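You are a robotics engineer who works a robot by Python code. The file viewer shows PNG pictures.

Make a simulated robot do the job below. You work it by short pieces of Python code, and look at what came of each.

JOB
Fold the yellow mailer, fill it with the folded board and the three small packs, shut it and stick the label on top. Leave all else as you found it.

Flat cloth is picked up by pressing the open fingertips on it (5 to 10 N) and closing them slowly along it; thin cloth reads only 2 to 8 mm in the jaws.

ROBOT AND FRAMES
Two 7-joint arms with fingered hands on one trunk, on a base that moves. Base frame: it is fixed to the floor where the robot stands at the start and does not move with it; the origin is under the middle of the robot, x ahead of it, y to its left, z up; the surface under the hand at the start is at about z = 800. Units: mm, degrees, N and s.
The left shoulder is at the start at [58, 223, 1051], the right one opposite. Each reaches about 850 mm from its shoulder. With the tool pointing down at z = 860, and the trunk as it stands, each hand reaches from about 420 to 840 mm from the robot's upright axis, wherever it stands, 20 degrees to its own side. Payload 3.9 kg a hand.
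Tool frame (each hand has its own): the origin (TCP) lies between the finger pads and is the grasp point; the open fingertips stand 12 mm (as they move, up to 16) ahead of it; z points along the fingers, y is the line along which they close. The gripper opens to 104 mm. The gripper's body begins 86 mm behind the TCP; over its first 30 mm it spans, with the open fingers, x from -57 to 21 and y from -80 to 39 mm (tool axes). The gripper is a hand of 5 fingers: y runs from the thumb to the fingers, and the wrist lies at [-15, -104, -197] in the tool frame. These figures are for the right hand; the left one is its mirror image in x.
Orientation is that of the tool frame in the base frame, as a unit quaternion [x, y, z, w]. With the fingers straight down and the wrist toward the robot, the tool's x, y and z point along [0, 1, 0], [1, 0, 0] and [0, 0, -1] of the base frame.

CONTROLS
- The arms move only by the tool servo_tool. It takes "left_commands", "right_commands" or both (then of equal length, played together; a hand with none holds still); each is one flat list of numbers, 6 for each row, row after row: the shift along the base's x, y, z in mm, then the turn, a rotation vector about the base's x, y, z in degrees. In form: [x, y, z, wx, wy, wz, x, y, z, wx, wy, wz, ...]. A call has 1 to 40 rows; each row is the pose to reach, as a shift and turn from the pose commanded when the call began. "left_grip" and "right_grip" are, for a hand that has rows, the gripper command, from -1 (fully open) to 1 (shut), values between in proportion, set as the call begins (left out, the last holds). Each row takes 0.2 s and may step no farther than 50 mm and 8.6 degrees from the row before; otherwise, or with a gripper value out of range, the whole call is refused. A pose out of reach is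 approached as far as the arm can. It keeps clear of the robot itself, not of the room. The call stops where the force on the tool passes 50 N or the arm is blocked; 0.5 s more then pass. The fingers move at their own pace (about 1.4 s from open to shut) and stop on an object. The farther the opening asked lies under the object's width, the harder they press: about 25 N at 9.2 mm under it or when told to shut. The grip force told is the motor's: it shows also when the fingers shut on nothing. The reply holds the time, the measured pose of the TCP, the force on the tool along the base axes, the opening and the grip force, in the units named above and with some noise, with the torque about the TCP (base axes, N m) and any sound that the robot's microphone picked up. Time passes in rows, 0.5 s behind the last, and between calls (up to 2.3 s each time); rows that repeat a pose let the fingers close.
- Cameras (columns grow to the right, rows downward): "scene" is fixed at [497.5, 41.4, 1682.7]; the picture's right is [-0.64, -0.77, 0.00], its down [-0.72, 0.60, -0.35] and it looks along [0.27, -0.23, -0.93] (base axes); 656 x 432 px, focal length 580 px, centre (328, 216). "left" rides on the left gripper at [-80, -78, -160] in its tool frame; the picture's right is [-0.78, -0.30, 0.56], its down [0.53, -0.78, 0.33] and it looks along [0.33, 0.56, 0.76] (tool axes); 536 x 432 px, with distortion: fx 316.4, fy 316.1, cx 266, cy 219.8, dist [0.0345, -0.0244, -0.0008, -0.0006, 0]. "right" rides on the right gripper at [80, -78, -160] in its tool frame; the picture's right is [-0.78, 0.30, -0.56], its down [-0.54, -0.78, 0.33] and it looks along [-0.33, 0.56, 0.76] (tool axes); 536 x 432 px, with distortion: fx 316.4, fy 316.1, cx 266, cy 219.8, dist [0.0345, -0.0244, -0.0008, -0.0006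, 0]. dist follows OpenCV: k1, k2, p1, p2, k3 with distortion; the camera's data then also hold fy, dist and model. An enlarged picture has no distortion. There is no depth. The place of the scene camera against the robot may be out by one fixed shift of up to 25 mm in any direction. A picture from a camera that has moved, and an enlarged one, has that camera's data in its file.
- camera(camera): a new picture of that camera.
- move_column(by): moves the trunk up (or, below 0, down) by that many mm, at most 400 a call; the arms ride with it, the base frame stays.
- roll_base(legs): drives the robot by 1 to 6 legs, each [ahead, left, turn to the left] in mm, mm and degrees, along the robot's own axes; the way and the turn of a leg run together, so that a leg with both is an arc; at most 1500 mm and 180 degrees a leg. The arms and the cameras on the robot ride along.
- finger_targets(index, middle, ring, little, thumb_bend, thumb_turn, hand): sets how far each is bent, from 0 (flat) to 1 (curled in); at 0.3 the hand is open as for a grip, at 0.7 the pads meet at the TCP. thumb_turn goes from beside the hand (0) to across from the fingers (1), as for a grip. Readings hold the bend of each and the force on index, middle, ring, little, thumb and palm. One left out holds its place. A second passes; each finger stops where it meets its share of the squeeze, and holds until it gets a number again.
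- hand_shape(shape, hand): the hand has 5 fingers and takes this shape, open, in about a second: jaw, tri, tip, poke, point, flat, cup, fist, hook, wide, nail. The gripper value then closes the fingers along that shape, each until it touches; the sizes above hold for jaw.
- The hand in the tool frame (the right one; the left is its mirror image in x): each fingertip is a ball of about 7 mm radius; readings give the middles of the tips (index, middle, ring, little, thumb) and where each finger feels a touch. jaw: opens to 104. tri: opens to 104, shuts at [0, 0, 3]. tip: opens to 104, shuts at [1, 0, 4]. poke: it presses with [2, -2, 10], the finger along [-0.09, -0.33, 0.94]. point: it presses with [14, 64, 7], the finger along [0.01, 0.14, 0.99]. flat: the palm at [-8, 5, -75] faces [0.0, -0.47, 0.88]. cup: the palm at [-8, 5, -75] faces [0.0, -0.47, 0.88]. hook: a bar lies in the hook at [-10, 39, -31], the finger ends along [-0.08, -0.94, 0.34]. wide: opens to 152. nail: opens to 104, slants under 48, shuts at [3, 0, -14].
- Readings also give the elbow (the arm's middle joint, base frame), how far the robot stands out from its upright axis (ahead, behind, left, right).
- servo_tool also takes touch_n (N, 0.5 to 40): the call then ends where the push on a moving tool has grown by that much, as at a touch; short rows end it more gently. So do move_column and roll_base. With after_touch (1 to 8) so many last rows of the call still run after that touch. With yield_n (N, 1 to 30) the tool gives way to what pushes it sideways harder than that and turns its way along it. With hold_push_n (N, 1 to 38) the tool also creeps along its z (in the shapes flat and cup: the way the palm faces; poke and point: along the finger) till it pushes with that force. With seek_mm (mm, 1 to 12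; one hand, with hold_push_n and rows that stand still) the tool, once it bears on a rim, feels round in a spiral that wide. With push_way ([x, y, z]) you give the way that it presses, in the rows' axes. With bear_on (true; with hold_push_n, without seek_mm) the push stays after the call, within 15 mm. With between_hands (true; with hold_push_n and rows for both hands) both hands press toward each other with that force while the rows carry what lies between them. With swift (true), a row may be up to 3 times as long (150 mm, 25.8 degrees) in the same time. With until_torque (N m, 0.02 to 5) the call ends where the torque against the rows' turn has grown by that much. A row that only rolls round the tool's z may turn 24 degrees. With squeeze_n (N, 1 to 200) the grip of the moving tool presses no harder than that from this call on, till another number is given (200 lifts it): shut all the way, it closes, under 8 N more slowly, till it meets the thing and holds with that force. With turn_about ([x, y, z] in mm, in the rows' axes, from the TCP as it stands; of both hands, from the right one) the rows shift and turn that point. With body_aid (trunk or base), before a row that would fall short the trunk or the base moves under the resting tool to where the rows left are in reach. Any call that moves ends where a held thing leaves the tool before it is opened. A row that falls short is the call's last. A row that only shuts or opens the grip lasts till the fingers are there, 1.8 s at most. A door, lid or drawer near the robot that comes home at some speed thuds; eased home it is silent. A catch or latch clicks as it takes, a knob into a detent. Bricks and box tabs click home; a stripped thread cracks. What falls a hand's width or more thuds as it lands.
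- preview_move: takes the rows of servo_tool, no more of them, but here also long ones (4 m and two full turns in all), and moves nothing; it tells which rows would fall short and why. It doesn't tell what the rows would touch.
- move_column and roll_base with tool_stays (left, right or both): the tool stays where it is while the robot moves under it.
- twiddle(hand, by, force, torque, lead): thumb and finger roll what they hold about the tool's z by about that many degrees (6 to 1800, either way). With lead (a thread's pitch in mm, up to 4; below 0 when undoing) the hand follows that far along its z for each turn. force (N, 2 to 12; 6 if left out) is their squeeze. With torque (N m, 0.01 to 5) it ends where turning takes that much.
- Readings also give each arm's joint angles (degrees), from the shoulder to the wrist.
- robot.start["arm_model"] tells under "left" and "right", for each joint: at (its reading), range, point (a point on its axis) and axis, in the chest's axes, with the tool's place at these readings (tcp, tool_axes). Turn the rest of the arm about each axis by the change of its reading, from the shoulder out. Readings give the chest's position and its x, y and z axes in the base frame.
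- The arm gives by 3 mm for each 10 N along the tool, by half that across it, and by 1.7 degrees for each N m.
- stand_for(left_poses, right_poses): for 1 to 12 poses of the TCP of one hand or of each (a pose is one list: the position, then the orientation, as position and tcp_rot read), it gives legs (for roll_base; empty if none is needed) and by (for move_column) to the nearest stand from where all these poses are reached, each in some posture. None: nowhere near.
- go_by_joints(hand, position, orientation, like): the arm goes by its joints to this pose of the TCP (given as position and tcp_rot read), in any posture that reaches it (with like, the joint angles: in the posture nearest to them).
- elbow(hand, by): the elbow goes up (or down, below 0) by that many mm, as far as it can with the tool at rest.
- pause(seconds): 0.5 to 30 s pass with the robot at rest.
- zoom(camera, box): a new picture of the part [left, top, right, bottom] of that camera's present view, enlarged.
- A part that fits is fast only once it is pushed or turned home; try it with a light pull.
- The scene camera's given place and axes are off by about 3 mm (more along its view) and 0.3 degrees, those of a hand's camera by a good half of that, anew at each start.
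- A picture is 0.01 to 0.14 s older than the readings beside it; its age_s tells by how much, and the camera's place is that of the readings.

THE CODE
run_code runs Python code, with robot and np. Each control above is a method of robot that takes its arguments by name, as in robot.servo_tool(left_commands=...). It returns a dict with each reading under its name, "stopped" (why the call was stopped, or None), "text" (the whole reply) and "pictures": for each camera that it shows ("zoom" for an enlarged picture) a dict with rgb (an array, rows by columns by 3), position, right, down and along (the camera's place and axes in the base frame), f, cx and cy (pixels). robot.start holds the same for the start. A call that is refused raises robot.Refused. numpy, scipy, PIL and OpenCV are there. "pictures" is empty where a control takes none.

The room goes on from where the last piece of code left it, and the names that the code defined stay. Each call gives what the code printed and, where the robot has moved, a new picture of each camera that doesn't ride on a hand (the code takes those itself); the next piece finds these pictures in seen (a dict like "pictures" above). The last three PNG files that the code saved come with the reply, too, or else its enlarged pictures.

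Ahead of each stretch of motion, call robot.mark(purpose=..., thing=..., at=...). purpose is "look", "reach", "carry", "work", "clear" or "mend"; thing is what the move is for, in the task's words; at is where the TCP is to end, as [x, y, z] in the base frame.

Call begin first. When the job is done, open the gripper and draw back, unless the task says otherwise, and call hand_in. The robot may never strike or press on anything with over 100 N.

Request:
begin()

```text
The code runs in /workdir/runs/start0.
time: 0.0
left_position: [571.7, 37.7, 969.5]
left_tcp_rot: [0.707, 0.707, 0.0, -0.001]
left_ft_force: [-0.2, -0.1, 0.0]
left_ft_torque: [0.02, 0.01, 0.0]
left_width: 103.5
left_grip_force: 0.0
left_shape: jaw
left_bend: [0.3, 0.3, 0.3, 0.3, 0.3, 0.97]
left_finger forces: [0.1, 0.0, 0.0, 0.1, 0.0, 0.0]
left_fingertips: [[-5.4, 57.6, 3.0], [11.6, 58.8, 3.8], [28.3, 60.2, -0.5], [43.6, 56.5, -19.1], [0.3, -60.1, 2.0]]
left_joint angles: [80.0, 6.8, -40.2, 94.6, 28.4, -115.0, 45.7]
left_elbow: [373.8, 249.9, 954.9]
right_position: [397.4, -309.9, 955.4]
right_tcp_rot: [0.707, 0.707, 0.0, -0.002]
right_ft_force: [-0.9, -0.9, -0.5]
right_ft_torque: [-0.01, -0.02, 0.03]
right_width: 103.5
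right_grip_force: 0.0
right_shape: jaw
right_bend: [0.3, 0.3, 0.3, 0.3, 0.3, 0.97]
right_finger forces: [0.1, 0.1, 0.1, 0.2, 0.0, 0.0]
right_fingertips: [[5.9, 58.1, 3.8], [-11.0, 59.3, 4.1], [-27.4, 58.5, -0.5], [-42.5, 57.1, -19.1], [-0.1, -59.3, 2.9]]
right_joint angles: [16.5, 117.8, 4.3, 136.0, 87.3, -53.3, 55.4]
right_elbow: [57.8, -513.4, 1205.3]
trunk travel left (down, up): [-175.0, 216.0]
robot x, y, heading: [0.6, -0.3, 0.1]
stands out: [648.0, 424.0, 315.0, 594.0]
chest position: [20.2, -1.3, 1057.0]
chest axes: [[0.9858, 0.0003, -0.168], [0.0, 1.0, 0.0016], [0.168, -0.0015, 0.9858]]
at 0 s; pictures: scene
```

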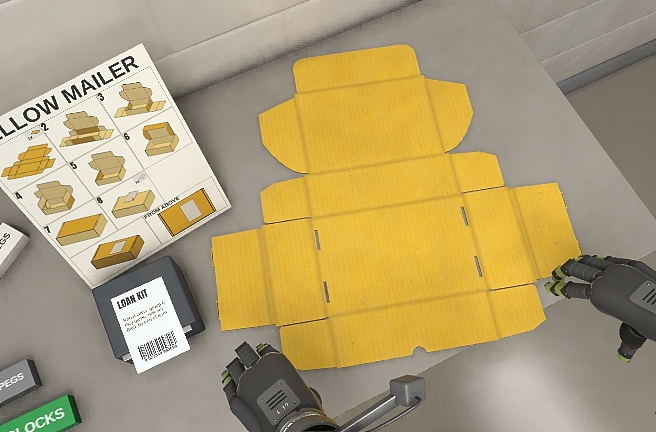

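```python
import json
print({k:v for k,v in robot.start.items() if k not in ('pictures','text')})
from PIL import Image
def save(p,name): Image.fromarray(np.asarray(p['rgb']).astype(np.uint8)).save(name)
r=robot.zoom(camera='scene',box=[0,40,240,290]); save(r['pictures']['zoom'],'z1.png')
r=robot.camera(camera='left'); L0=r['pictures']['left']; save(L0,'l.png')
r=robot.camera(camera='right'); R0=r['pictures']['right']; save(R0,'r.png')
print({k:v for k,v in L0.items() if k!='rgb'})
print({k:v for k,v in robot.start['pictures']['scene'].items() if k!='rgb'})
```

```text
{'stopped': None, 'time': 0.0, 'left_position': [571.7, 37.7, 969.5], 'left_tcp_rot': [0.707, 0.707, 0.0, -0.001], 'left_ft_force': [-0.2, -0.1, 0.0], 'left_ft_torque': [0.02, 0.01, 0.0], 'left_width': 103.5, 'left_grip_force': 0.0, 'left_shape': 'jaw', 'left_bend': [0.3, 0.3, 0.3, 0.3, 0.3, 0.97], 'left_finger forces': [0.1, 0.0, 0.0, 0.1, 0.0, 0.0], 'left_fingertips': [[-5.4, 57.6, 3.0], [11.6, 58.8, 3.8], [28.3, 60.2, -0.5], [43.6, 56.5, -19.1], [0.3, -60.1, 2.0]], 'left_joint angles': [80.0, 6.8, -40.2, 94.6, 28.4, -115.0, 45.7], 'left_elbow': [373.8, 249.9, 954.9], 'right_position': [397.4, -309.9, 955.4], 'right_tcp_rot': [0.707, 0.707, 0.0, -0.002], 'right_ft_force': [-0.9, -0.9, -0.5], 'right_ft_torque': [-0.01, -0.02, 0.03], 'right_width': 103.5, 'right_grip_force': 0.0, 'right_shape': 'jaw', 'right_bend': [0.3, 0.3, 0.3, 0.3, 0.3, 0.97], 'right_finger forces': [0.1, 0.1, 0.1, 0.2, 0.0, 0.0], 'right_fingertips': [[5.9, 58.1, 3.8], [-11.0, 59.3, 4.1], [-27.4, 58.5, -0.5], [-42.5, 57.1, -19.1], [-0.1, -59.3, 2.9]], 'right_joint angles': [16.5, 117.8, 4.3, 136.0, 87.3, -53.3, 55.4], 'right_elbow': [57.8, -513.4, 1205.3], 'trunk travel left (down, up)': [-175.0, 216.0], 'robot x, y, heading': [0.6, -0.3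, 0.1], 'stands out': [648.0, 424.0, 315.0, 594.0], 'chest position': [20.2, -1.3, 1057.0], 'chest axes': [[0.9858, 0.0003, -0.168], [0.0, 1.0, 0.0016], [0.168, -0.0015, 0.9858]], 'arm_model': {'left': {'at': [80.03, 6.76, -40.21, 94.63, 28.39, -115.01, 45.73], 'range': [[-66.0, 170.0], [-23.0, 147.0], [-147.0, 147.0], [2.0, 144.0], [-164.0, 164.0], [-115.0, 115.0], [-172.0, 172.0]], 'point': [[38.4, 155.2, 0.2], [38.5, 224.7, 0.1], [134.6, 236.2, -16.7], [363.1, 250.3, -41.0], [395.1, 189.0, 29.5], [421.1, 55.9, 184.1], [461.1, 55.8, 146.3]], 'axis': [[-0.0003, -1.0, 0.0015], [0.1718, 0.0015, 0.9851], [-0.9783, -0.1173, 0.1707], [-0.0224, -0.7594, -0.6502], [-0.1263, 0.6473, -0.7517], [-0.4913, -0.6991, -0.5195], [-0.7276, 0.0016, 0.686]], 'slides': [False, False, False, False, False, False, False], 'tcp': [557.2, 40.5, 7.2], 'tool_axes': [[0.0002, 1.0, -0.0021], [0.9857, 0.0002, 0.1682], [0.1682, -0.0021, -0.9857]]}, 'right': {'at': [16.51, 117.81, 4.32, 135.95, 87.35, -53.29, 55.4], 'range': [[-66.0, 170.0], [-23.0, 147.0], [-147.0, 147.0], [2.0, 144.0], [-164.0, 164.0], [-115.0, 115.0], [-172.0, 172.0]], 'point': [[38.4, -151.9, 0.7], [38.3, -221.4, 0.8], [25.2, -308.3, 44.9], [13.3, -510.2, 154.7], [97.2, -458.2, 158.2], [250.9, -322.5, 141.7], [290.9, -322.5, 104.0]], 'axis': [[-0.0003, -1.0, 0.0015], [-0.9583, -0.0002, -0.2856], [-0.1335, -0.8838, 0.4485], [-0.324, 0.4666, 0.823], [0.7471, 0.6599, -0.0799], [0.5647, -0.5667, 0.5999], [0.7276, -0.0011, -0.686]], 'slides': [False, False, False, False, False, False, False], 'tcp': [387.0, -307.8, -35.1], 'tool_axes': [[-0.0002, 1.0, -0.0018], [0.9857, 0.0005, 0.1682], [0.1682, -0.0018, -0.9857]]}}}
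{'position': array([ 491.7,  -45.4, 1128.2]), 'right': array([-0.2974, -0.7756, -0.5568]), 'down': array([-0.7769,  0.5355, -0.3312]), 'along': array([ 0.555 ,  0.3341, -0.7617]), 'f': 316.4, 'cx': 266.0, 'cy': 219.8, 'fy': 316.1, 'dist': array([ 0.0345, -0.0244, -0.0008, -0.0006,  0.    ]), 'model': 'radial', 'age_s': 0.027}
{'position': array([ 497.5,   41.4, 1682.7]), 'right': array([-0.6407, -0.7678,  0.    ]), 'down': array([-0.7178,  0.599 , -0.3548]), 'along': array([ 0.2724, -0.2273, -0.9349]), 'f': 580.0, 'cx': 328.0, 'cy': 216.0, 'age_s': 0.033}
at 0 s; pictures: z1.png, l.png, r.png
```

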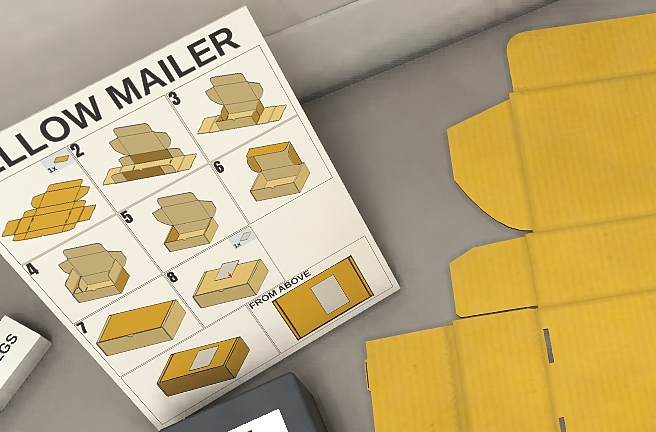

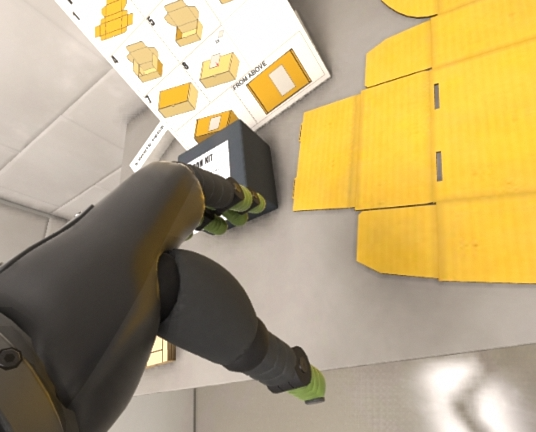

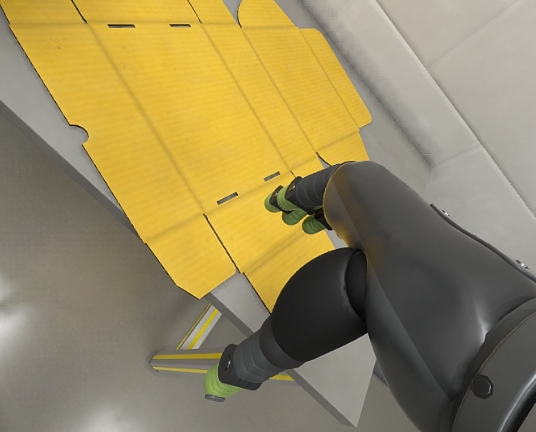

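```python
S0=robot.start['pictures']['scene']
r=robot.zoom(camera='scene',box=[0,70,130,200]); save(r['pictures']['zoom'],'z1.png')
r=robot.zoom(camera='scene',box=[90,65,220,200]); save(r['pictures']['zoom'],'z2.png')
r=robot.zoom(camera='scene',box=[30,170,230,300]); save(r['pictures']['zoom'],'z3.png')
```

```text
at 0 s; pictures: z1.png, z2.png, z3.png
```

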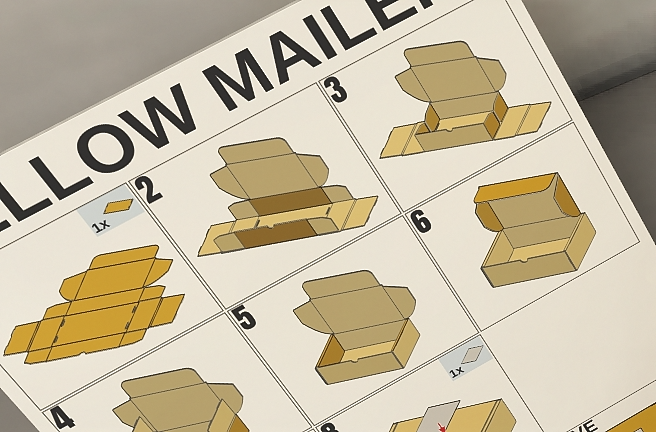

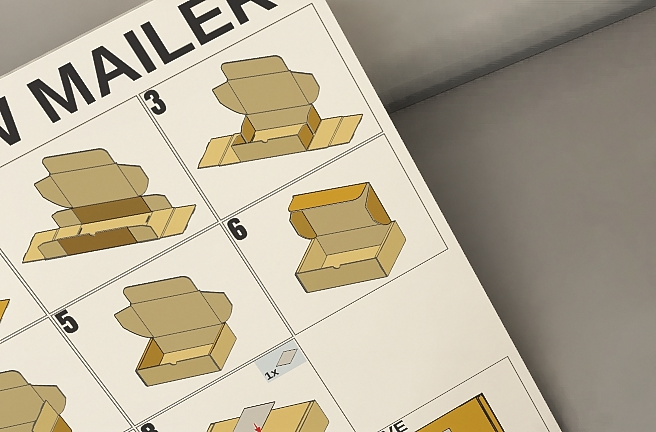

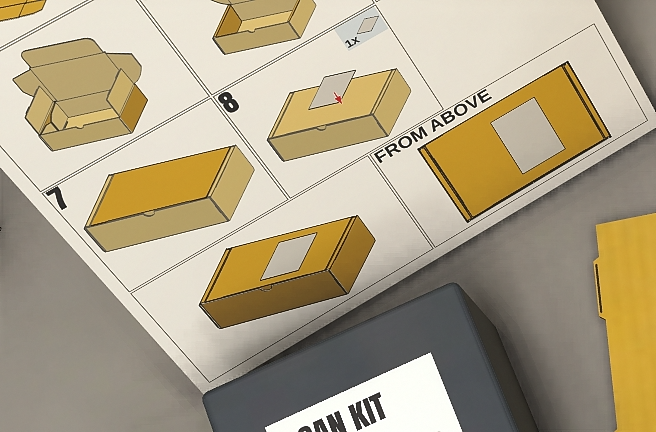

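```python
r=robot.zoom(camera='scene',box=[0,220,320,432]); save(r['pictures']['zoom'],'z1.png')
r=robot.zoom(camera='scene',box=[200,170,420,390]); save(r['pictures']['zoom'],'z2.png')
r=robot.zoom(camera='scene',box=[400,140,656,390]); save(r['pictures']['zoom'],'z3.png')
```

```text
at 0 s; pictures: z1.png, z2.png, z3.png
```

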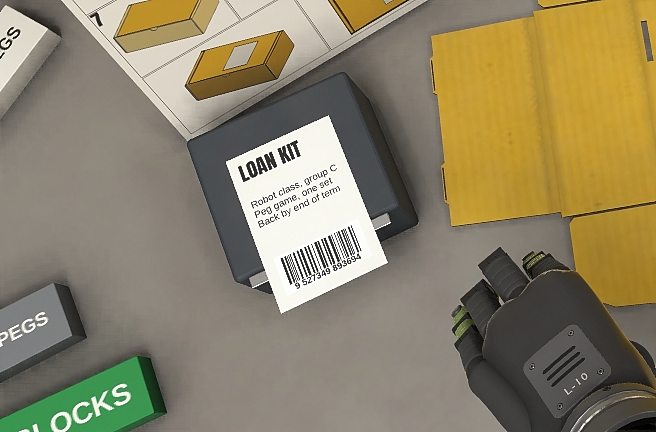

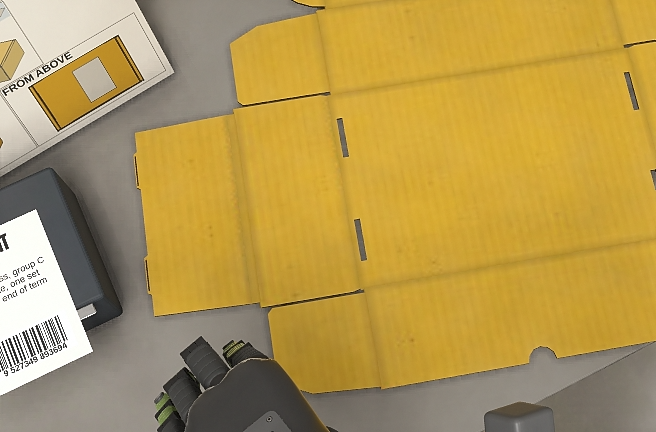

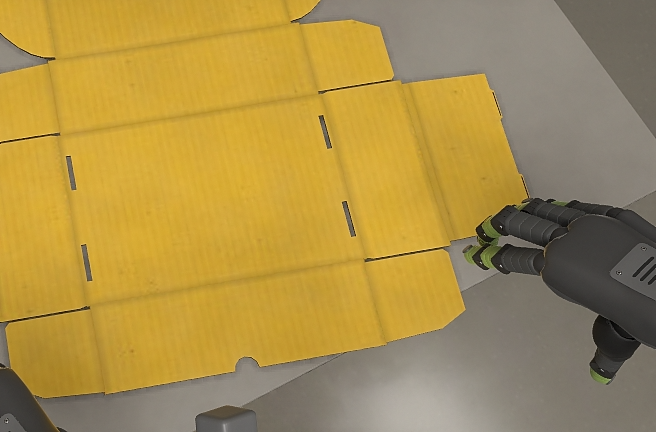

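```python
import cv2
from scipy.spatial.transform import Rotation as Rot
def camR(p): return np.array([p['right'],p['down'],p['along']],float)
def project(p,X):
    X=np.asarray(X,float); sh=X.shape[:-1]; X=X.reshape(-1,3)
    c=(X-np.asarray(p['position']))@camR(p).T
    x=c[:,0]/c[:,2]; y=c[:,1]/c[:,2]
    if 'dist' in p and p['dist'] is not None:
        k1,k2,p1,p2,k3=p['dist']; r2=x*x+y*y; r2c=np.minimum(r2,2.0)
        d=1+k1*r2c+k2*r2c*r2c+k3*r2c**3
        x,y=x*d+2*p1*x*y+p2*(r2+2*x*x), y*d+p1*(r2+2*y*y)+2*p2*x*y
    u=p['f']*x+p['cx']; v=p.get('fy',p['f'])*y+p['cy']
    u[c[:,2]<=1]=-1e4; v[c[:,2]<=1]=-1e4
    return np.stack([u,v],-1).reshape(sh+(2,))
def ray(p,uv):
    x=(uv[0]-p['cx'])/p['f']; y=(uv[1]-p['cy'])/p.get('fy',p['f'])
    if 'dist' in p and p['dist'] is not None:
        K=np.array([[p['f'],0,p['cx']],[0,p.get('fy',p['f']),p['cy']],[0,0,1]])
        x,y=cv2.undistortPoints(np.array([[uv]],float),K,np.asarray(p['dist'],float))[0,0]
    d=np.array([x,y,1.0])@camR(p); return np.asarray(p['position'],float),d/np.linalg.norm(d)
def onz(p,uv,z):
    o,d=ray(p,uv); return o+d*(z-o[2])/d[2]
def tri(*obs):
    A=np.zeros((3,3));b=np.zeros(3)
    for p,uv in obs:
        o,d=ray(p,uv);M=np.eye(3)-np.outer(d,d);A+=M;b+=M@o
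    X=np.linalg.solve(A,b)
    return X,[round(float(np.linalg.norm(np.cross(X-ray(p,uv)[0],ray(p,uv)[1]))),1) for p,uv in obs]
def topmap(p,z,xr,yr,s=1.0,grid=50):
    # image: up = +x, left = +y
    xs=np.arange(xr[1],xr[0],-1/s); ys=np.arange(yr[1],yr[0],-1/s)
    X=np.stack(list(np.meshgrid(xs,ys,indexing='ij'))+[np.full((len(xs),len(ys)),z)],-1)
    uv=project(p,X).astype(np.float32)
    im=cv2.remap(np.asarray(p['rgb']).astype(np.uint8),uv[...,0],uv[...,1],cv2.INTER_CUBIC)
    im=np.ascontiguousarray(im)
    if grid:
        for x in np.arange(np.ceil(xr[0]/grid)*grid,xr[1],grid):
            r=int(round((xr[1]-x)*s)); 
            if r<im.shape[0]: im[r,::4]=(0,0,255)
            cv2.putText(im,str(int(x)),(2,r-2),0,0.4,(255,0,0),1)
        for y in np.arange(np.ceil(yr[0]/grid)*grid,yr[1],grid):
            c=int(round((yr[1]-y)*s)); 
            if c<im.shape[1]: im[::4,c]=(0,0,255)
            cv2.putText(im,str(int(y)),(c+2,12),0,0.4,(255,0,0),1)
    return im
for n,p in (('a',S0),('b',L0),('c',R0)):
    Image.fromarray(topmap(p,800,(350,1250),(-650,600),0.9)).save(n+'.png')
```

```text
at 0 s; pictures: a.png, b.png, c.png
```

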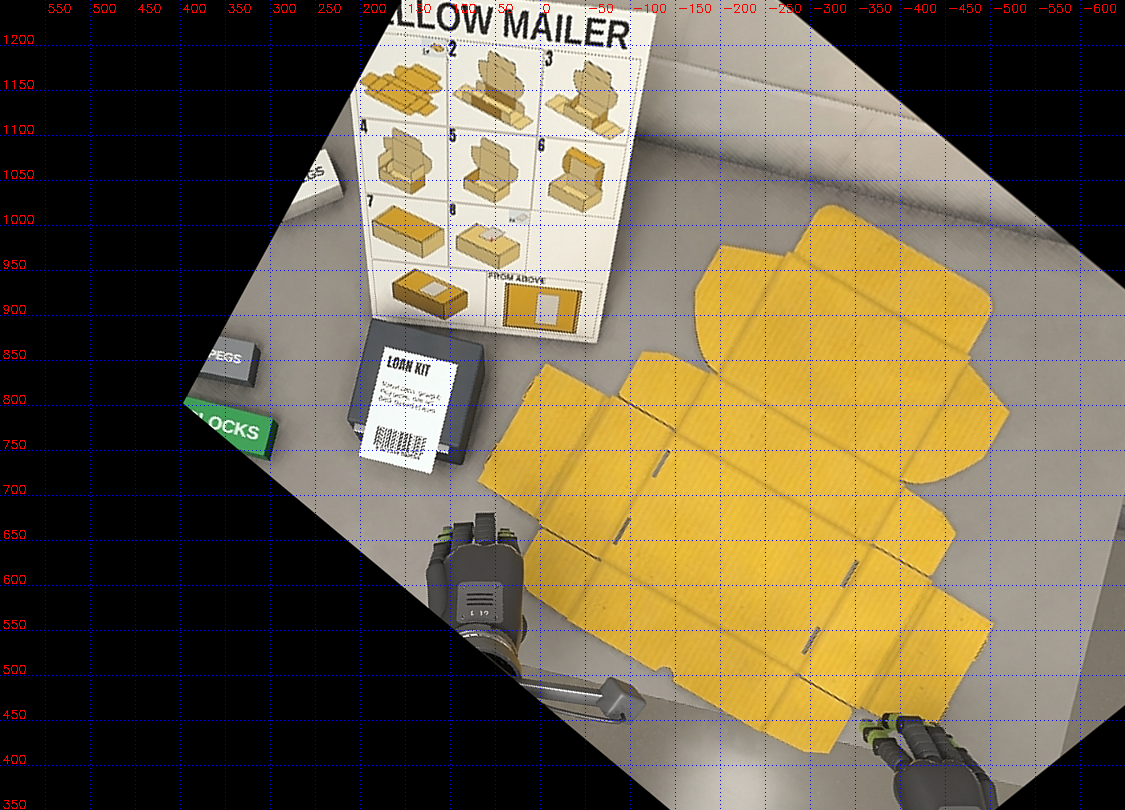

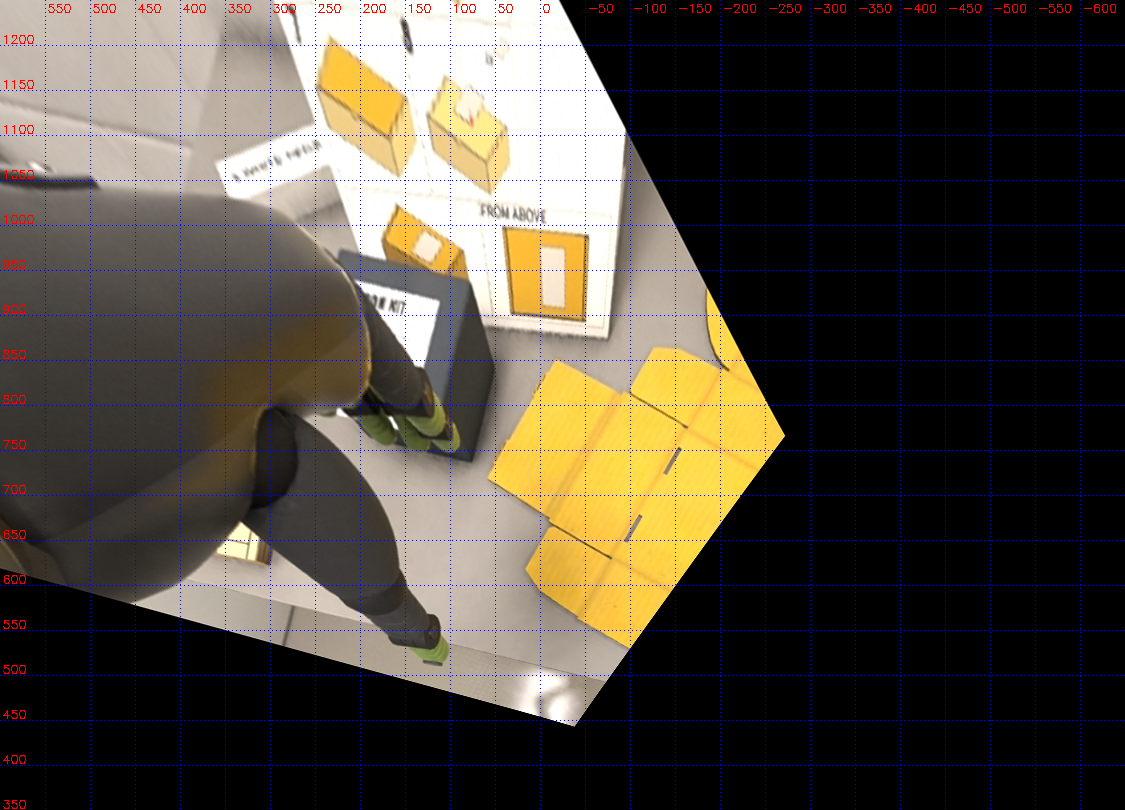

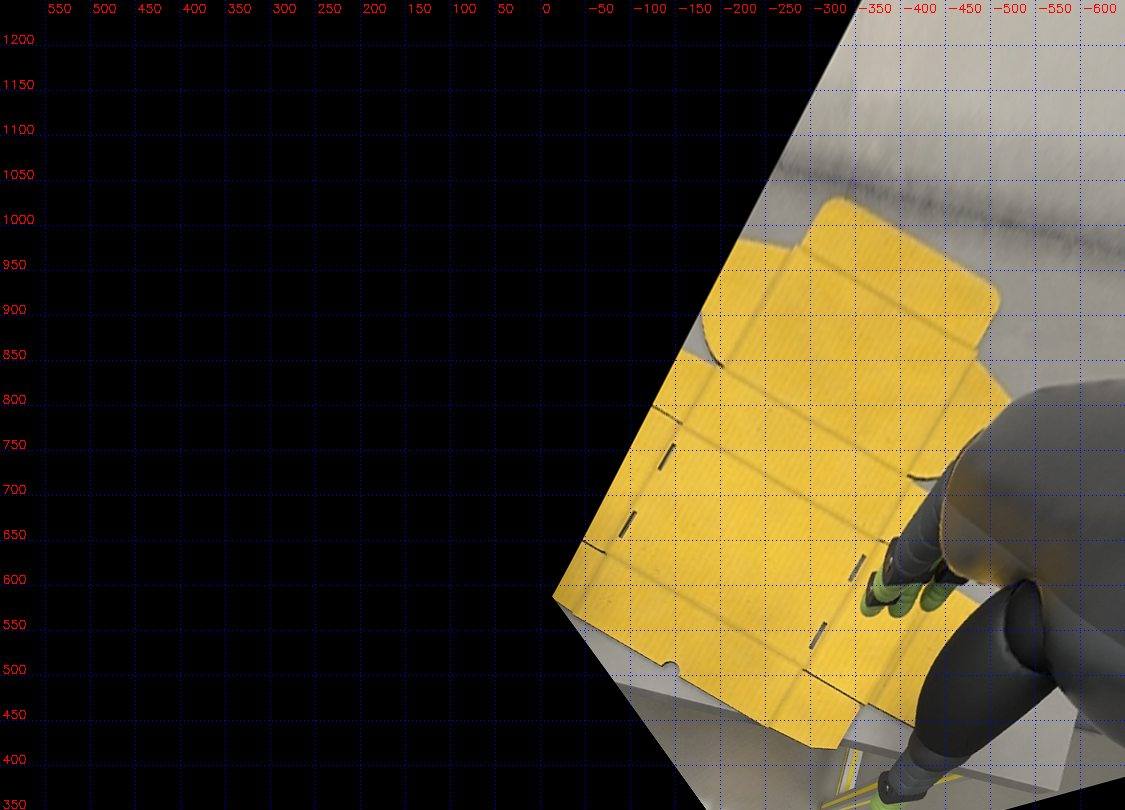

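```python
def Z(cam,box,name=None):
    p=robot.zoom(camera=cam,box=box)['pictures']['zoom']
    if name: save(p,name)
    return p
ZL=Z('left',[340,50,500,230],'a.png')
ZR=Z('right',[80,0,220,112],'b.png')
ZS=Z('scene',[260,200,380,340],'c.png')
for p in (ZL,ZR,ZS): print({k:v for k,v in p.items() if k!='rgb'},p['rgb'].shape)
```

```text
{'position': array([ 491.7,  -45.4, 1128.2]), 'right': array([-0.2974, -0.7756, -0.5568]), 'down': array([-0.7769,  0.5355, -0.3312]), 'along': array([ 0.555 ,  0.3341, -0.7617]), 'f': 768.7, 'cx': -102.7, 'cy': 408.9, 'age_s': 0.027} (434, 536, 3)
{'position': array([ 320. , -230.2, 1115.7]), 'right': array([ 0.2962, -0.7776,  0.5546]), 'down': array([-0.777 , -0.5339, -0.3336]), 'along': array([ 0.5555, -0.3321, -0.7623]), 'f': 1225.4, 'cx': 711.5, 'cy': 843.8, 'age_s': 0.056} (434, 536, 3)
{'position': array([ 497.5,   41.4, 1682.7]), 'right': array([-0.6407, -0.7678,  0.    ]), 'down': array([-0.7178,  0.599 , -0.3548]), 'along': array([ 0.2724, -0.2273, -0.9349]), 'f': 1789.6, 'cx': 352.7, 'cy': 49.4, 'age_s': 0.033} (432, 656, 3)
at 0 s; pictures: a.png, b.png, c.png
```

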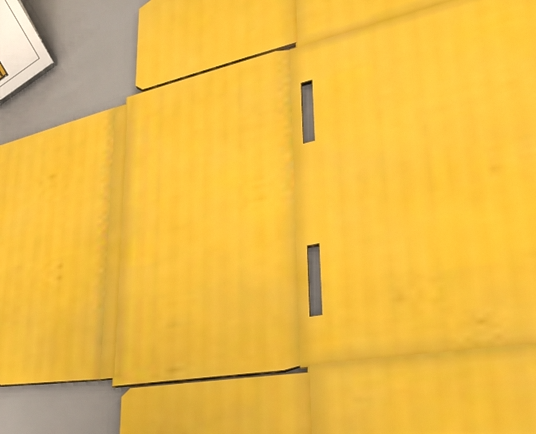

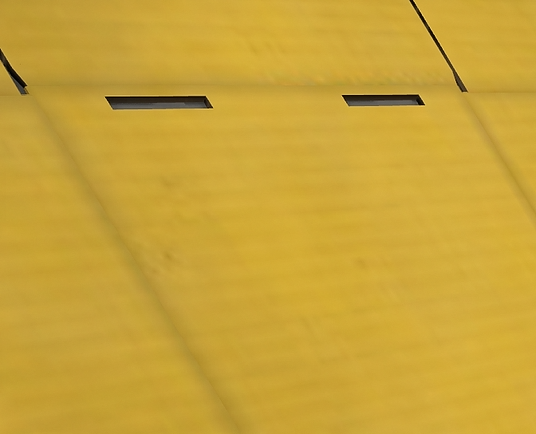

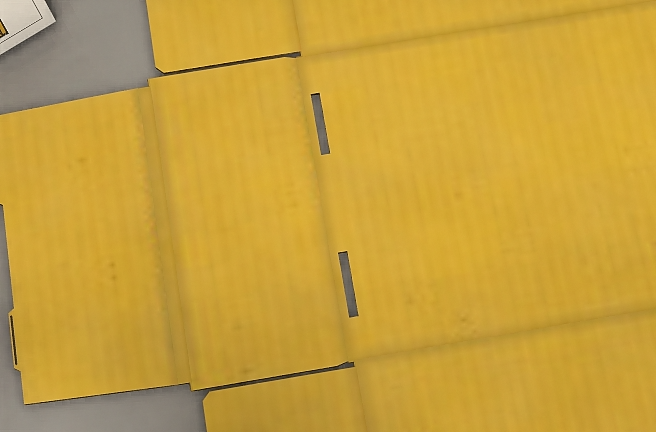

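```python
A=[(ZL,(307.5,111.5)),(ZR,(383.5,100))]; B=[(ZL,(315,280)),(ZR,(159,102.5))]
Xa=tri(*A);Xb=tri(*B);print(Xa,Xb)
for X,uv in ((Xa[0],(320.5,124)),(Xb[0],(348.5,284))):
    print(onz(ZS,uv,X[2])-X)
```

```text
(array([ 730.42764923, -143.65406667,  809.16989338]), [0.2, 0.2]) (array([ 657.01824727, -101.27745883,  809.5698815 ]), [0.1, 0.1])
[ 0.70877566 11.65636496  0.        ]
[ 0.45006393 11.91874906  0.        ]
at 0 s; pictures: none, as the robot has not moved
```

```python
ZR2=Z('right',[180,130,320,242],'a.png')
ZS2=Z('scene',[420,170,540,310],'b.png')
ZR3=Z('right',[230,0,410,145],'c.png')
```

```text
at 0 s; pictures: a.png, b.png, c.png
```

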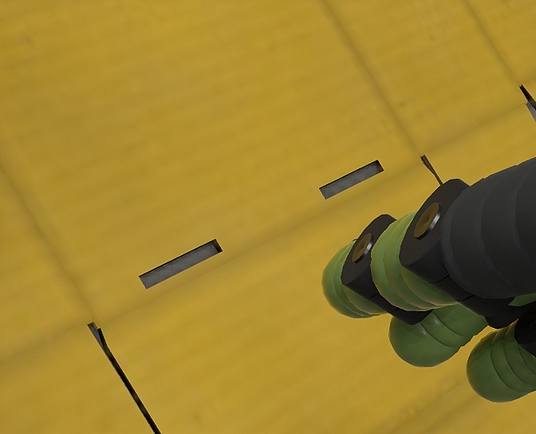

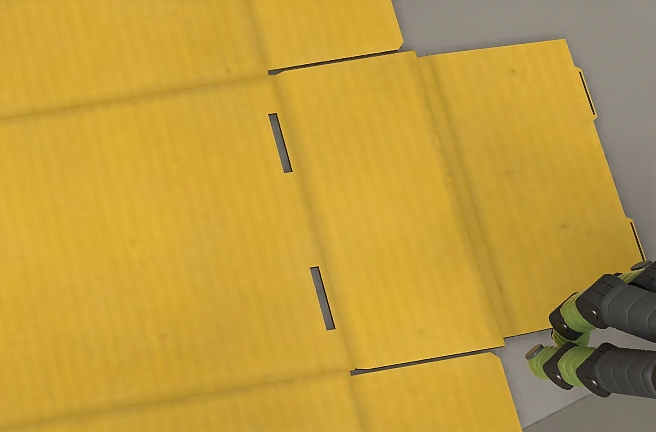

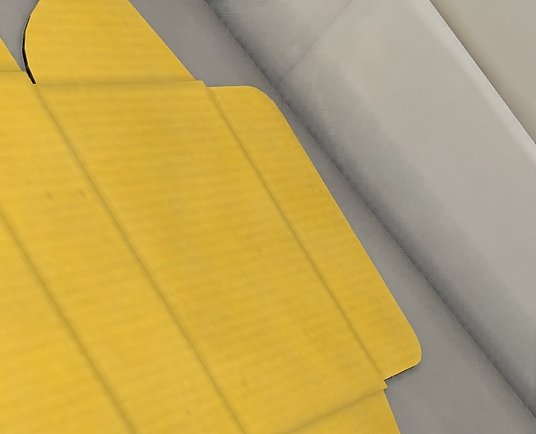

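```python
zt=809.3
Xc=onz(ZR2,(351,179.5),zt); Xd=onz(ZR2,(180.5,264),zt)
print(Xc,Xd,np.linalg.norm(Xc-Xd),np.linalg.norm(Xa[0]-Xb[0]),np.linalg.norm(Xa[0]-Xc),np.linalg.norm(Xb[0]-Xd))
obs=[(ZS,(320.5,124),Xa[0]),(ZS,(348.5,284),Xb[0]),(ZS2,(280.5,143),Xc),(ZS2,(322.5,298),Xd)]
A=np.zeros((3,3));b=np.zeros(3)
for p,uv,X in obs:
    o,d=ray(p,uv);M=np.eye(3)-np.outer(d,d);A+=M;b+=M@(X-o)
SH=np.linalg.solve(A,b);print('shift',SH)
for p,uv,X in obs:
    o,d=ray(p,uv);print(np.linalg.norm(np.cross(X-o-SH,d)))
def fix(p):
    q=dict(p)
    if np.linalg.norm(np.asarray(p['position'])-[497.5,41.4,1682.7])<1: q['position']=np.asarray(p['position'])+SH
    return q
C0=(Xa[0]+Xb[0]+Xc+Xd)/4
u=(Xa[0]-Xb[0]+Xc-Xd);u[2]=0;u/=np.linalg.norm(u); v=(Xa[0]+Xb[0]-Xc-Xd);v[2]=0;v/=np.linalg.norm(v)
print(C0,np.degrees(np.arctan2(u[1],u[0])),np.degrees(np.arctan2(v[1],v[0]))-90)
```

```text
[ 609.5976095  -348.63005099  809.3       ] [ 536.98914438 -306.43922076  809.3       ] 83.97651673403878 84.76365481863161 237.9392140421442 237.6939354155081
shift [  0.53484239 -12.73071562  -7.15349115]
0.7160201763925323
0.40514747858370986
0.6835447019365055
0.43305870199861835
[ 633.50816259 -225.00019931  809.33494372] -30.077627225094805 -30.424183456179215
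at 0 s; pictures: none, as the robot has not moved
```

```python
def frame(c,ang):
    a=np.radians(ang); return np.array([c[0],c[1],0.]),np.array([[np.cos(a),-np.sin(a),0],[np.sin(a),np.cos(a),0],[0,0,1]])
def boxmap(p,z,F,ur,vr,s=2.0,grid=20):
    p=fix(p)
    us=np.arange(ur[1],ur[0],-1/s); vs=np.arange(vr[1],vr[0],-1/s)
    X=np.stack(list(np.meshgrid(us,vs,indexing='ij'))+[np.full((len(us),len(vs)),z)],-1)
    X=X@F[1].T+F[0]
    uv=project(p,X).astype(np.float32)
    im=np.ascontiguousarray(cv2.remap(np.asarray(p['rgb']).astype(np.uint8),uv[...,0],uv[...,1],cv2.INTER_CUBIC))
    if grid:
        for x in np.arange(np.ceil(ur[0]/grid)*grid,ur[1],grid):
            r=int(round((ur[1]-x)*s))
            if r<im.shape[0]: im[r,::6]=(0,0,255)
            cv2.putText(im,str(int(x)),(2,r-2),0,0.4,(255,0,0),1)
        for y in np.arange(np.ceil(vr[0]/grid)*grid,vr[1],grid):
            c=int(round((vr[1]-y)*s))
            if c<im.shape[1]: im[::6,c]=(0,0,255)
            cv2.putText(im,str(int(y)),(c+2,12),0,0.35,(255,0,0),1)
    return im
F0=frame(C0,-30.2)
Za=Z('scene',[195,170,440,385]);Zb=Z('scene',[380,140,600,370]);Zc=Z('scene',[240,30,500,225])
Image.fromarray(boxmap(Za,zt,F0,(-170,170),(-20,320),3)).save('a.png')
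Image.fromarray(boxmap(Zb,zt,F0,(-170,170),(-320,20),3)).save('b.png')
Image.fromarray(boxmap(Zc,zt,F0,(60,420),(-220,220),2.5)).save('c.png')
```

```text
at 0 s; pictures: a.png, b.png, c.png
```

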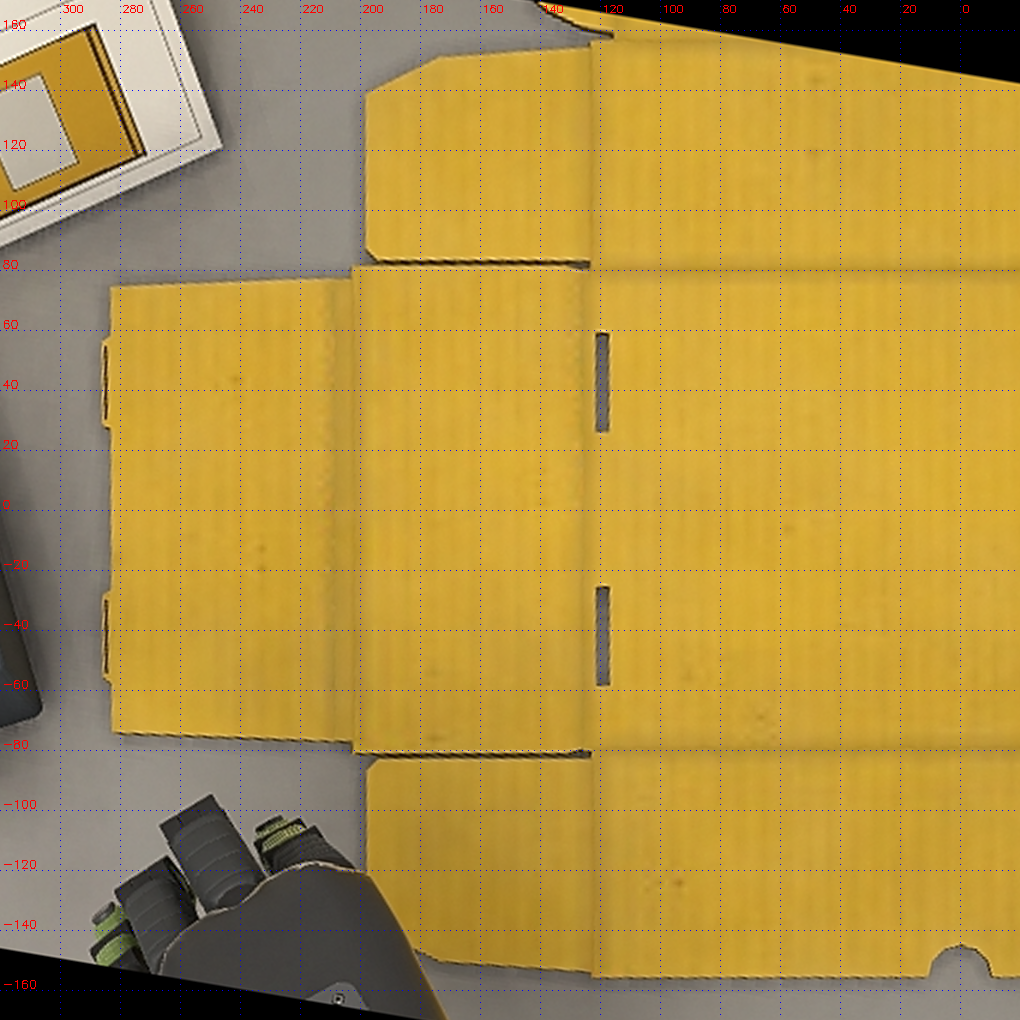

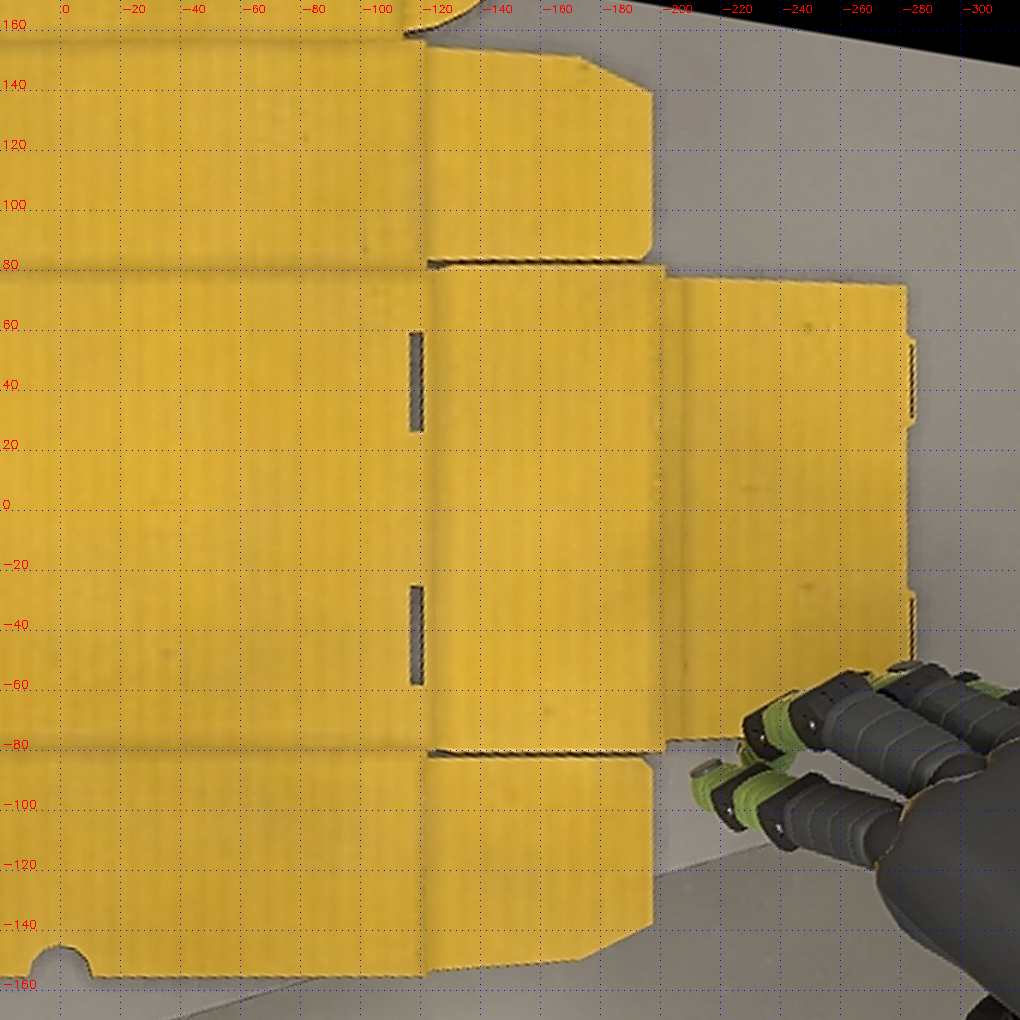

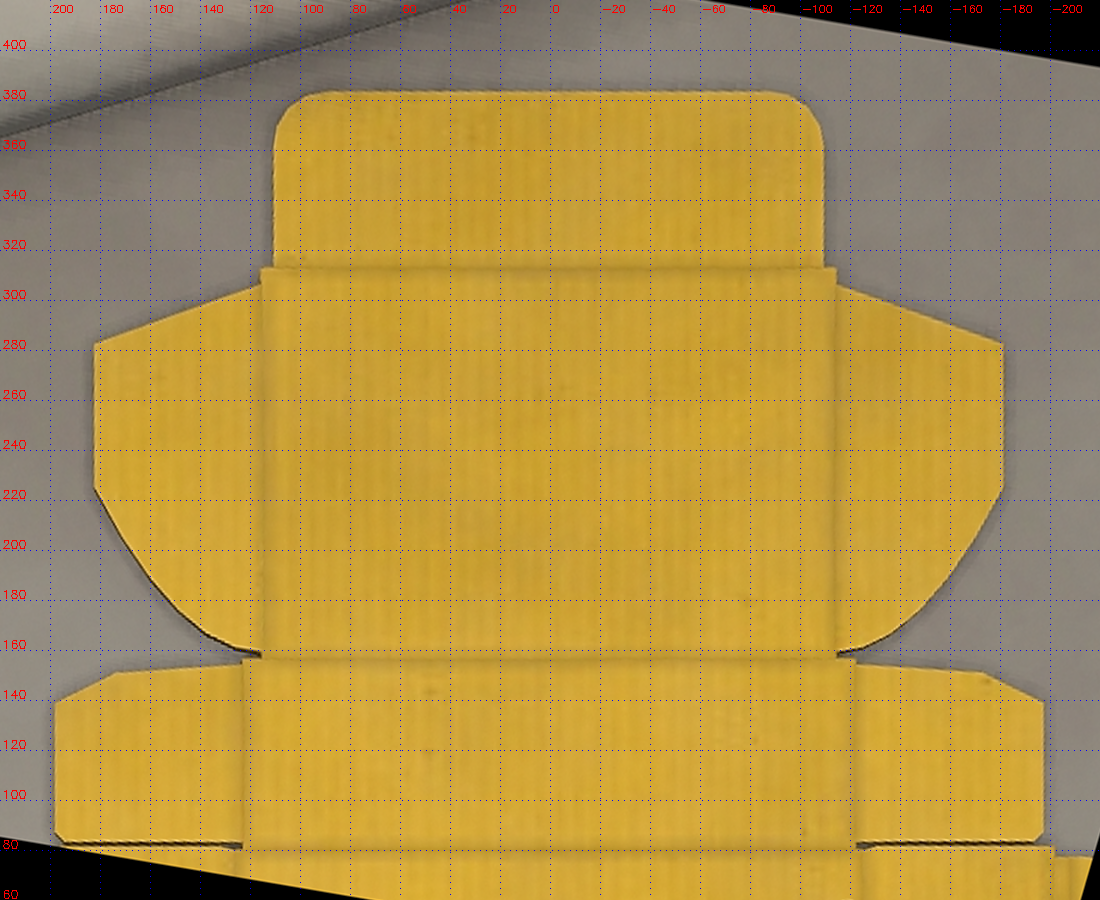

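```python
ZL2=Z('left',[270,80,400,230],'a.png')
ZL3=Z('left',[330,190,470,300],'b.png')
ZR4=Z('right',[130,200,290,330],'c.png')
```

```text
at 0 s; pictures: a.png, b.png, c.png
```

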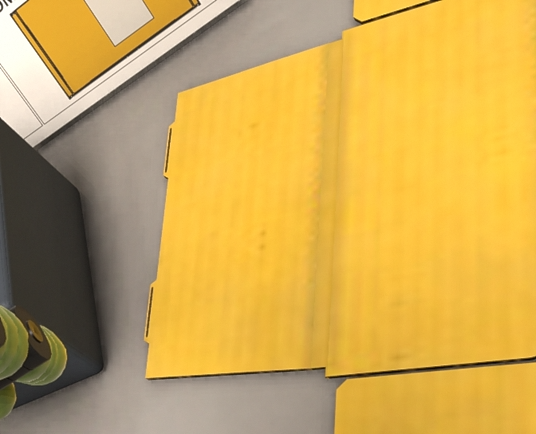

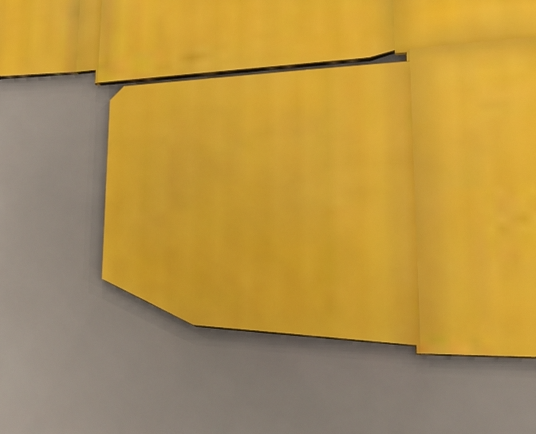

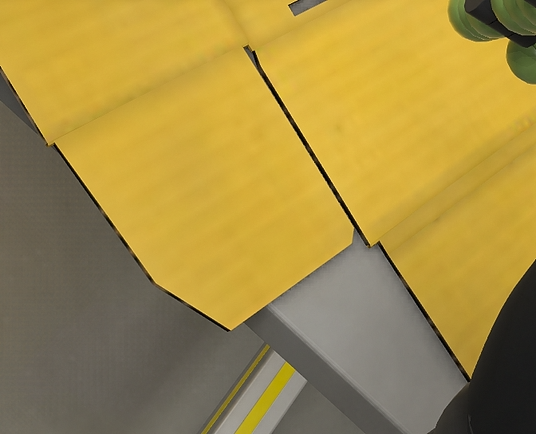

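```python
ZS3=Z('scene',[195,215,350,375],'a.png')
ZS4=Z('scene',[450,240,600,350],'b.png')
ZS5=Z('scene',[250,30,490,190],'c.png')
```

```text
at 0 s; pictures: a.png, b.png, c.png
```

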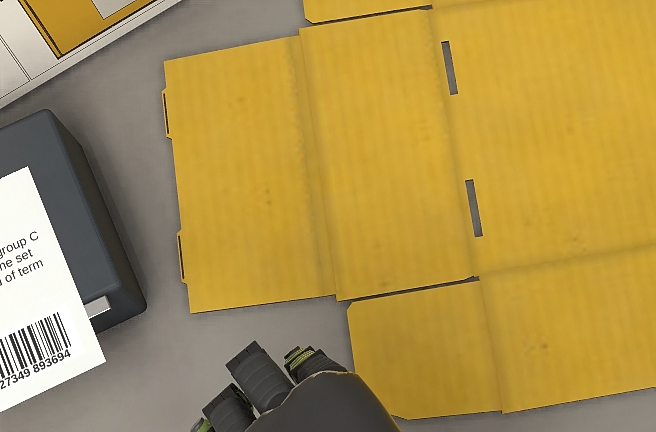

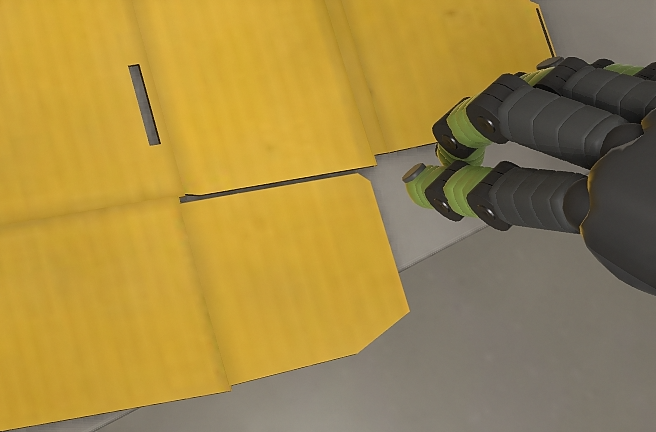

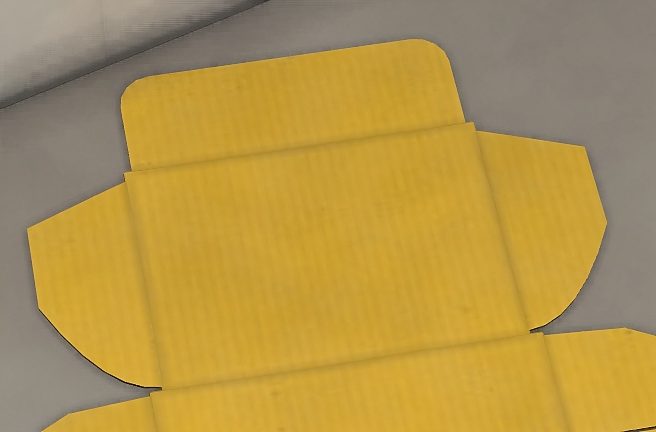

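```python
def toF(F,X): return (np.asarray(X)-F[0])@F[1]
def fromF(F,X): return np.asarray(X,float)@F[1].T+F[0]
np.set_printoptions(precision=1,suppress=True,linewidth=150)
for n,a,b in [('wingFL',(ZL2,(178,92)),(ZS3,(164,61))),('wingNL',(ZL2,(146,378)),(ZS3,(190,312))),('outerNL',(ZL2,(326,376)),(ZS3,(337,301))),
  ('frontL',(ZL3,(416,353)),(ZS3,(502,413))),('earR',(ZR4,(231,329)),(ZS4,(409,311))),('frontR',(ZR4,(49,145)),(ZS4,(231,390))),('outerNR',(ZR4,(370,246)),(ZS4,(375,165))),
  ('lidL',(ZR3,(203,80)),(ZS5,(124,172))),('lidR',(ZR3,(387,387)),(ZS5,(473,122)))]:
    X,e=tri(a,(fix(b[0]),b[1])); print(n,toF(F0,X),e)
# table edge
for uv in [(400,272),(486,228),(130,409),(92,431)]: print(onz(fix(ZS4),uv,806.5))
```

```text
wingFL [ 74.3 282.3 809.8] [0.4, 0.4]
wingNL [-73.1 282.9 807.9] [0.2, 0.2]
outerNL [-80.9 201.9 810. ] [0.4, 0.4]
frontL [-155.6  122.8  811.4] [0.2, 0.2]
earR [-138.2 -196.8  810.8] [0.0, 0.0]
frontR [-155.3 -122.6  809.3] [0.2, 0.2]
outerNR [ -80.7 -201.7  808.5] [0.0, 0.0]
lidL [313.9 115.2 808.3] [0.2, 0.2]
lidR [ 313.9 -114.9  806.8] [0.3, 0.3]
[ 427.1 -335.8  806.5]
[ 417.5 -374.1  806.5]
[ 456.7 -219.2  806.5]
[ 460.1 -202.5  806.5]
at 0 s; pictures: none, as the robot has not moved
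```

```python
Z('scene',[535,245,615,310],'a.png')
Z('right',[250,165,350,245],'b.png')
Z('right',[185,335,285,415],'c.png')
```

```text
at 0 s; pictures: a.png, b.png, c.png
```

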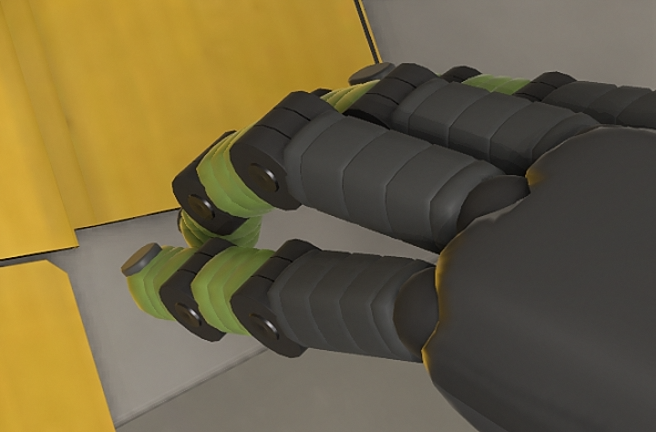

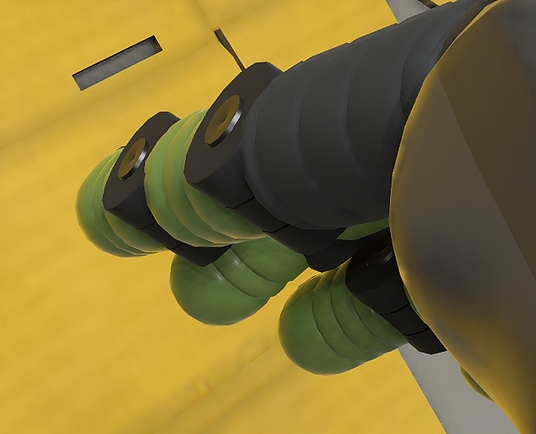

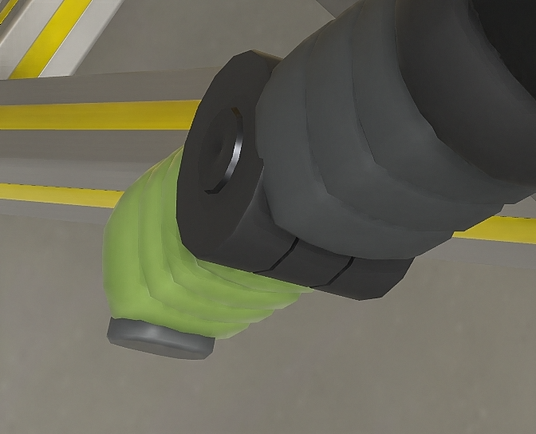

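```python
AM=robot.start['arm_model']
def fk_chest(side,q):
    m=AM[side]; R=np.eye(3); t=np.zeros(3); pts=[];axs=[]
    for i in range(7):
        a=np.array(m['axis'][i]); a=a/np.linalg.norm(a); p=np.array(m['point'][i])
        pts.append(R@p+t); axs.append(R@a)
        Ri=Rot.from_rotvec(a*np.radians(q[i]-m['at'][i])).as_matrix()
        t=R@(p-Ri@p)+t; R=R@Ri
    return R@np.array(m['tcp'])+t, R@np.array(m['tool_axes']).T, np.array(pts), np.array(axs)
def chest(r): return np.array(r['chest position']),np.array(r['chest axes']).T
st=robot.start
for s in ('left','right'):
    cp,cR=chest(st); p,R,pts,axs=fk_chest(s,st[s+'_joint angles'])
    print(s,cR@p+cp,st[s+'_position']); print((pts@cR.T+cp))
    print('in tool',(pts-p)@R, np.round(axs@R,2).tolist())
ZH=Z('scene',[535,235,656,375],'a.png')
ZH2=Z('scene',[205,330,440,432],'b.png')
```

```text
left [570.9  39.8 970.2] [571.7, 37.7, 969.5]
[[  58.1  153.9 1051. ]
 [  58.2  223.4 1051. ]
 [ 150.1  235.  1018.3]
 [ 371.2  249.4  955.8]
 [ 414.7  188.  1019.8]
 [ 466.6   54.8 1167.6]
 [ 499.6   54.7 1123.5]]
in tool [[ 114.4 -512.7  -80.5]
 [ 183.9 -512.6  -80.5]
 [ 195.5 -420.7  -47.8]
 [ 209.8 -199.5   14.5]
 [ 148.4 -156.1  -49.5]
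 [  15.  -104.4 -197.3]
 [  15.   -71.3 -153.3]] [[-1.0, -0.0, 0.0], [-0.0, 0.33, -0.94], [-0.12, -0.94, -0.33], [-0.76, -0.13, 0.64], [0.65, -0.25, 0.72], [-0.7, -0.57, 0.43], [0.0, -0.6, -0.8]]
right [ 395.6 -308.9  956.6] [397.4, -309.9, 955.4]
[[  58.2 -153.2 1051. ]
 [  58.1 -222.7 1051. ]
 [  52.6 -309.7 1096.5]
 [  59.3 -511.8 1206.4]
 [ 142.6 -459.7 1195.8]
 [ 291.2 -323.8 1153.8]
 [ 324.3 -323.8 1109.9]]
in tool [[ 156.  -337.2  -94.5]
 [  86.5 -337.4  -94.4]
 [  -0.5 -343.  -139.9]
 [-202.7 -336.5 -249.5]
 [-150.7 -253.2 -239. ]
 [ -15.  -104.4 -197.1]
 [ -14.9  -71.3 -153.2]] [[-1.0, -0.0, 0.0], [0.0, -0.99, 0.12], [-0.88, -0.06, -0.46], [0.46, -0.18, -0.87], [0.66, 0.72, 0.2], [-0.57, 0.66, -0.5], [-0.0, 0.6, 0.8]]
at 0 s; pictures: a.png, b.png
```

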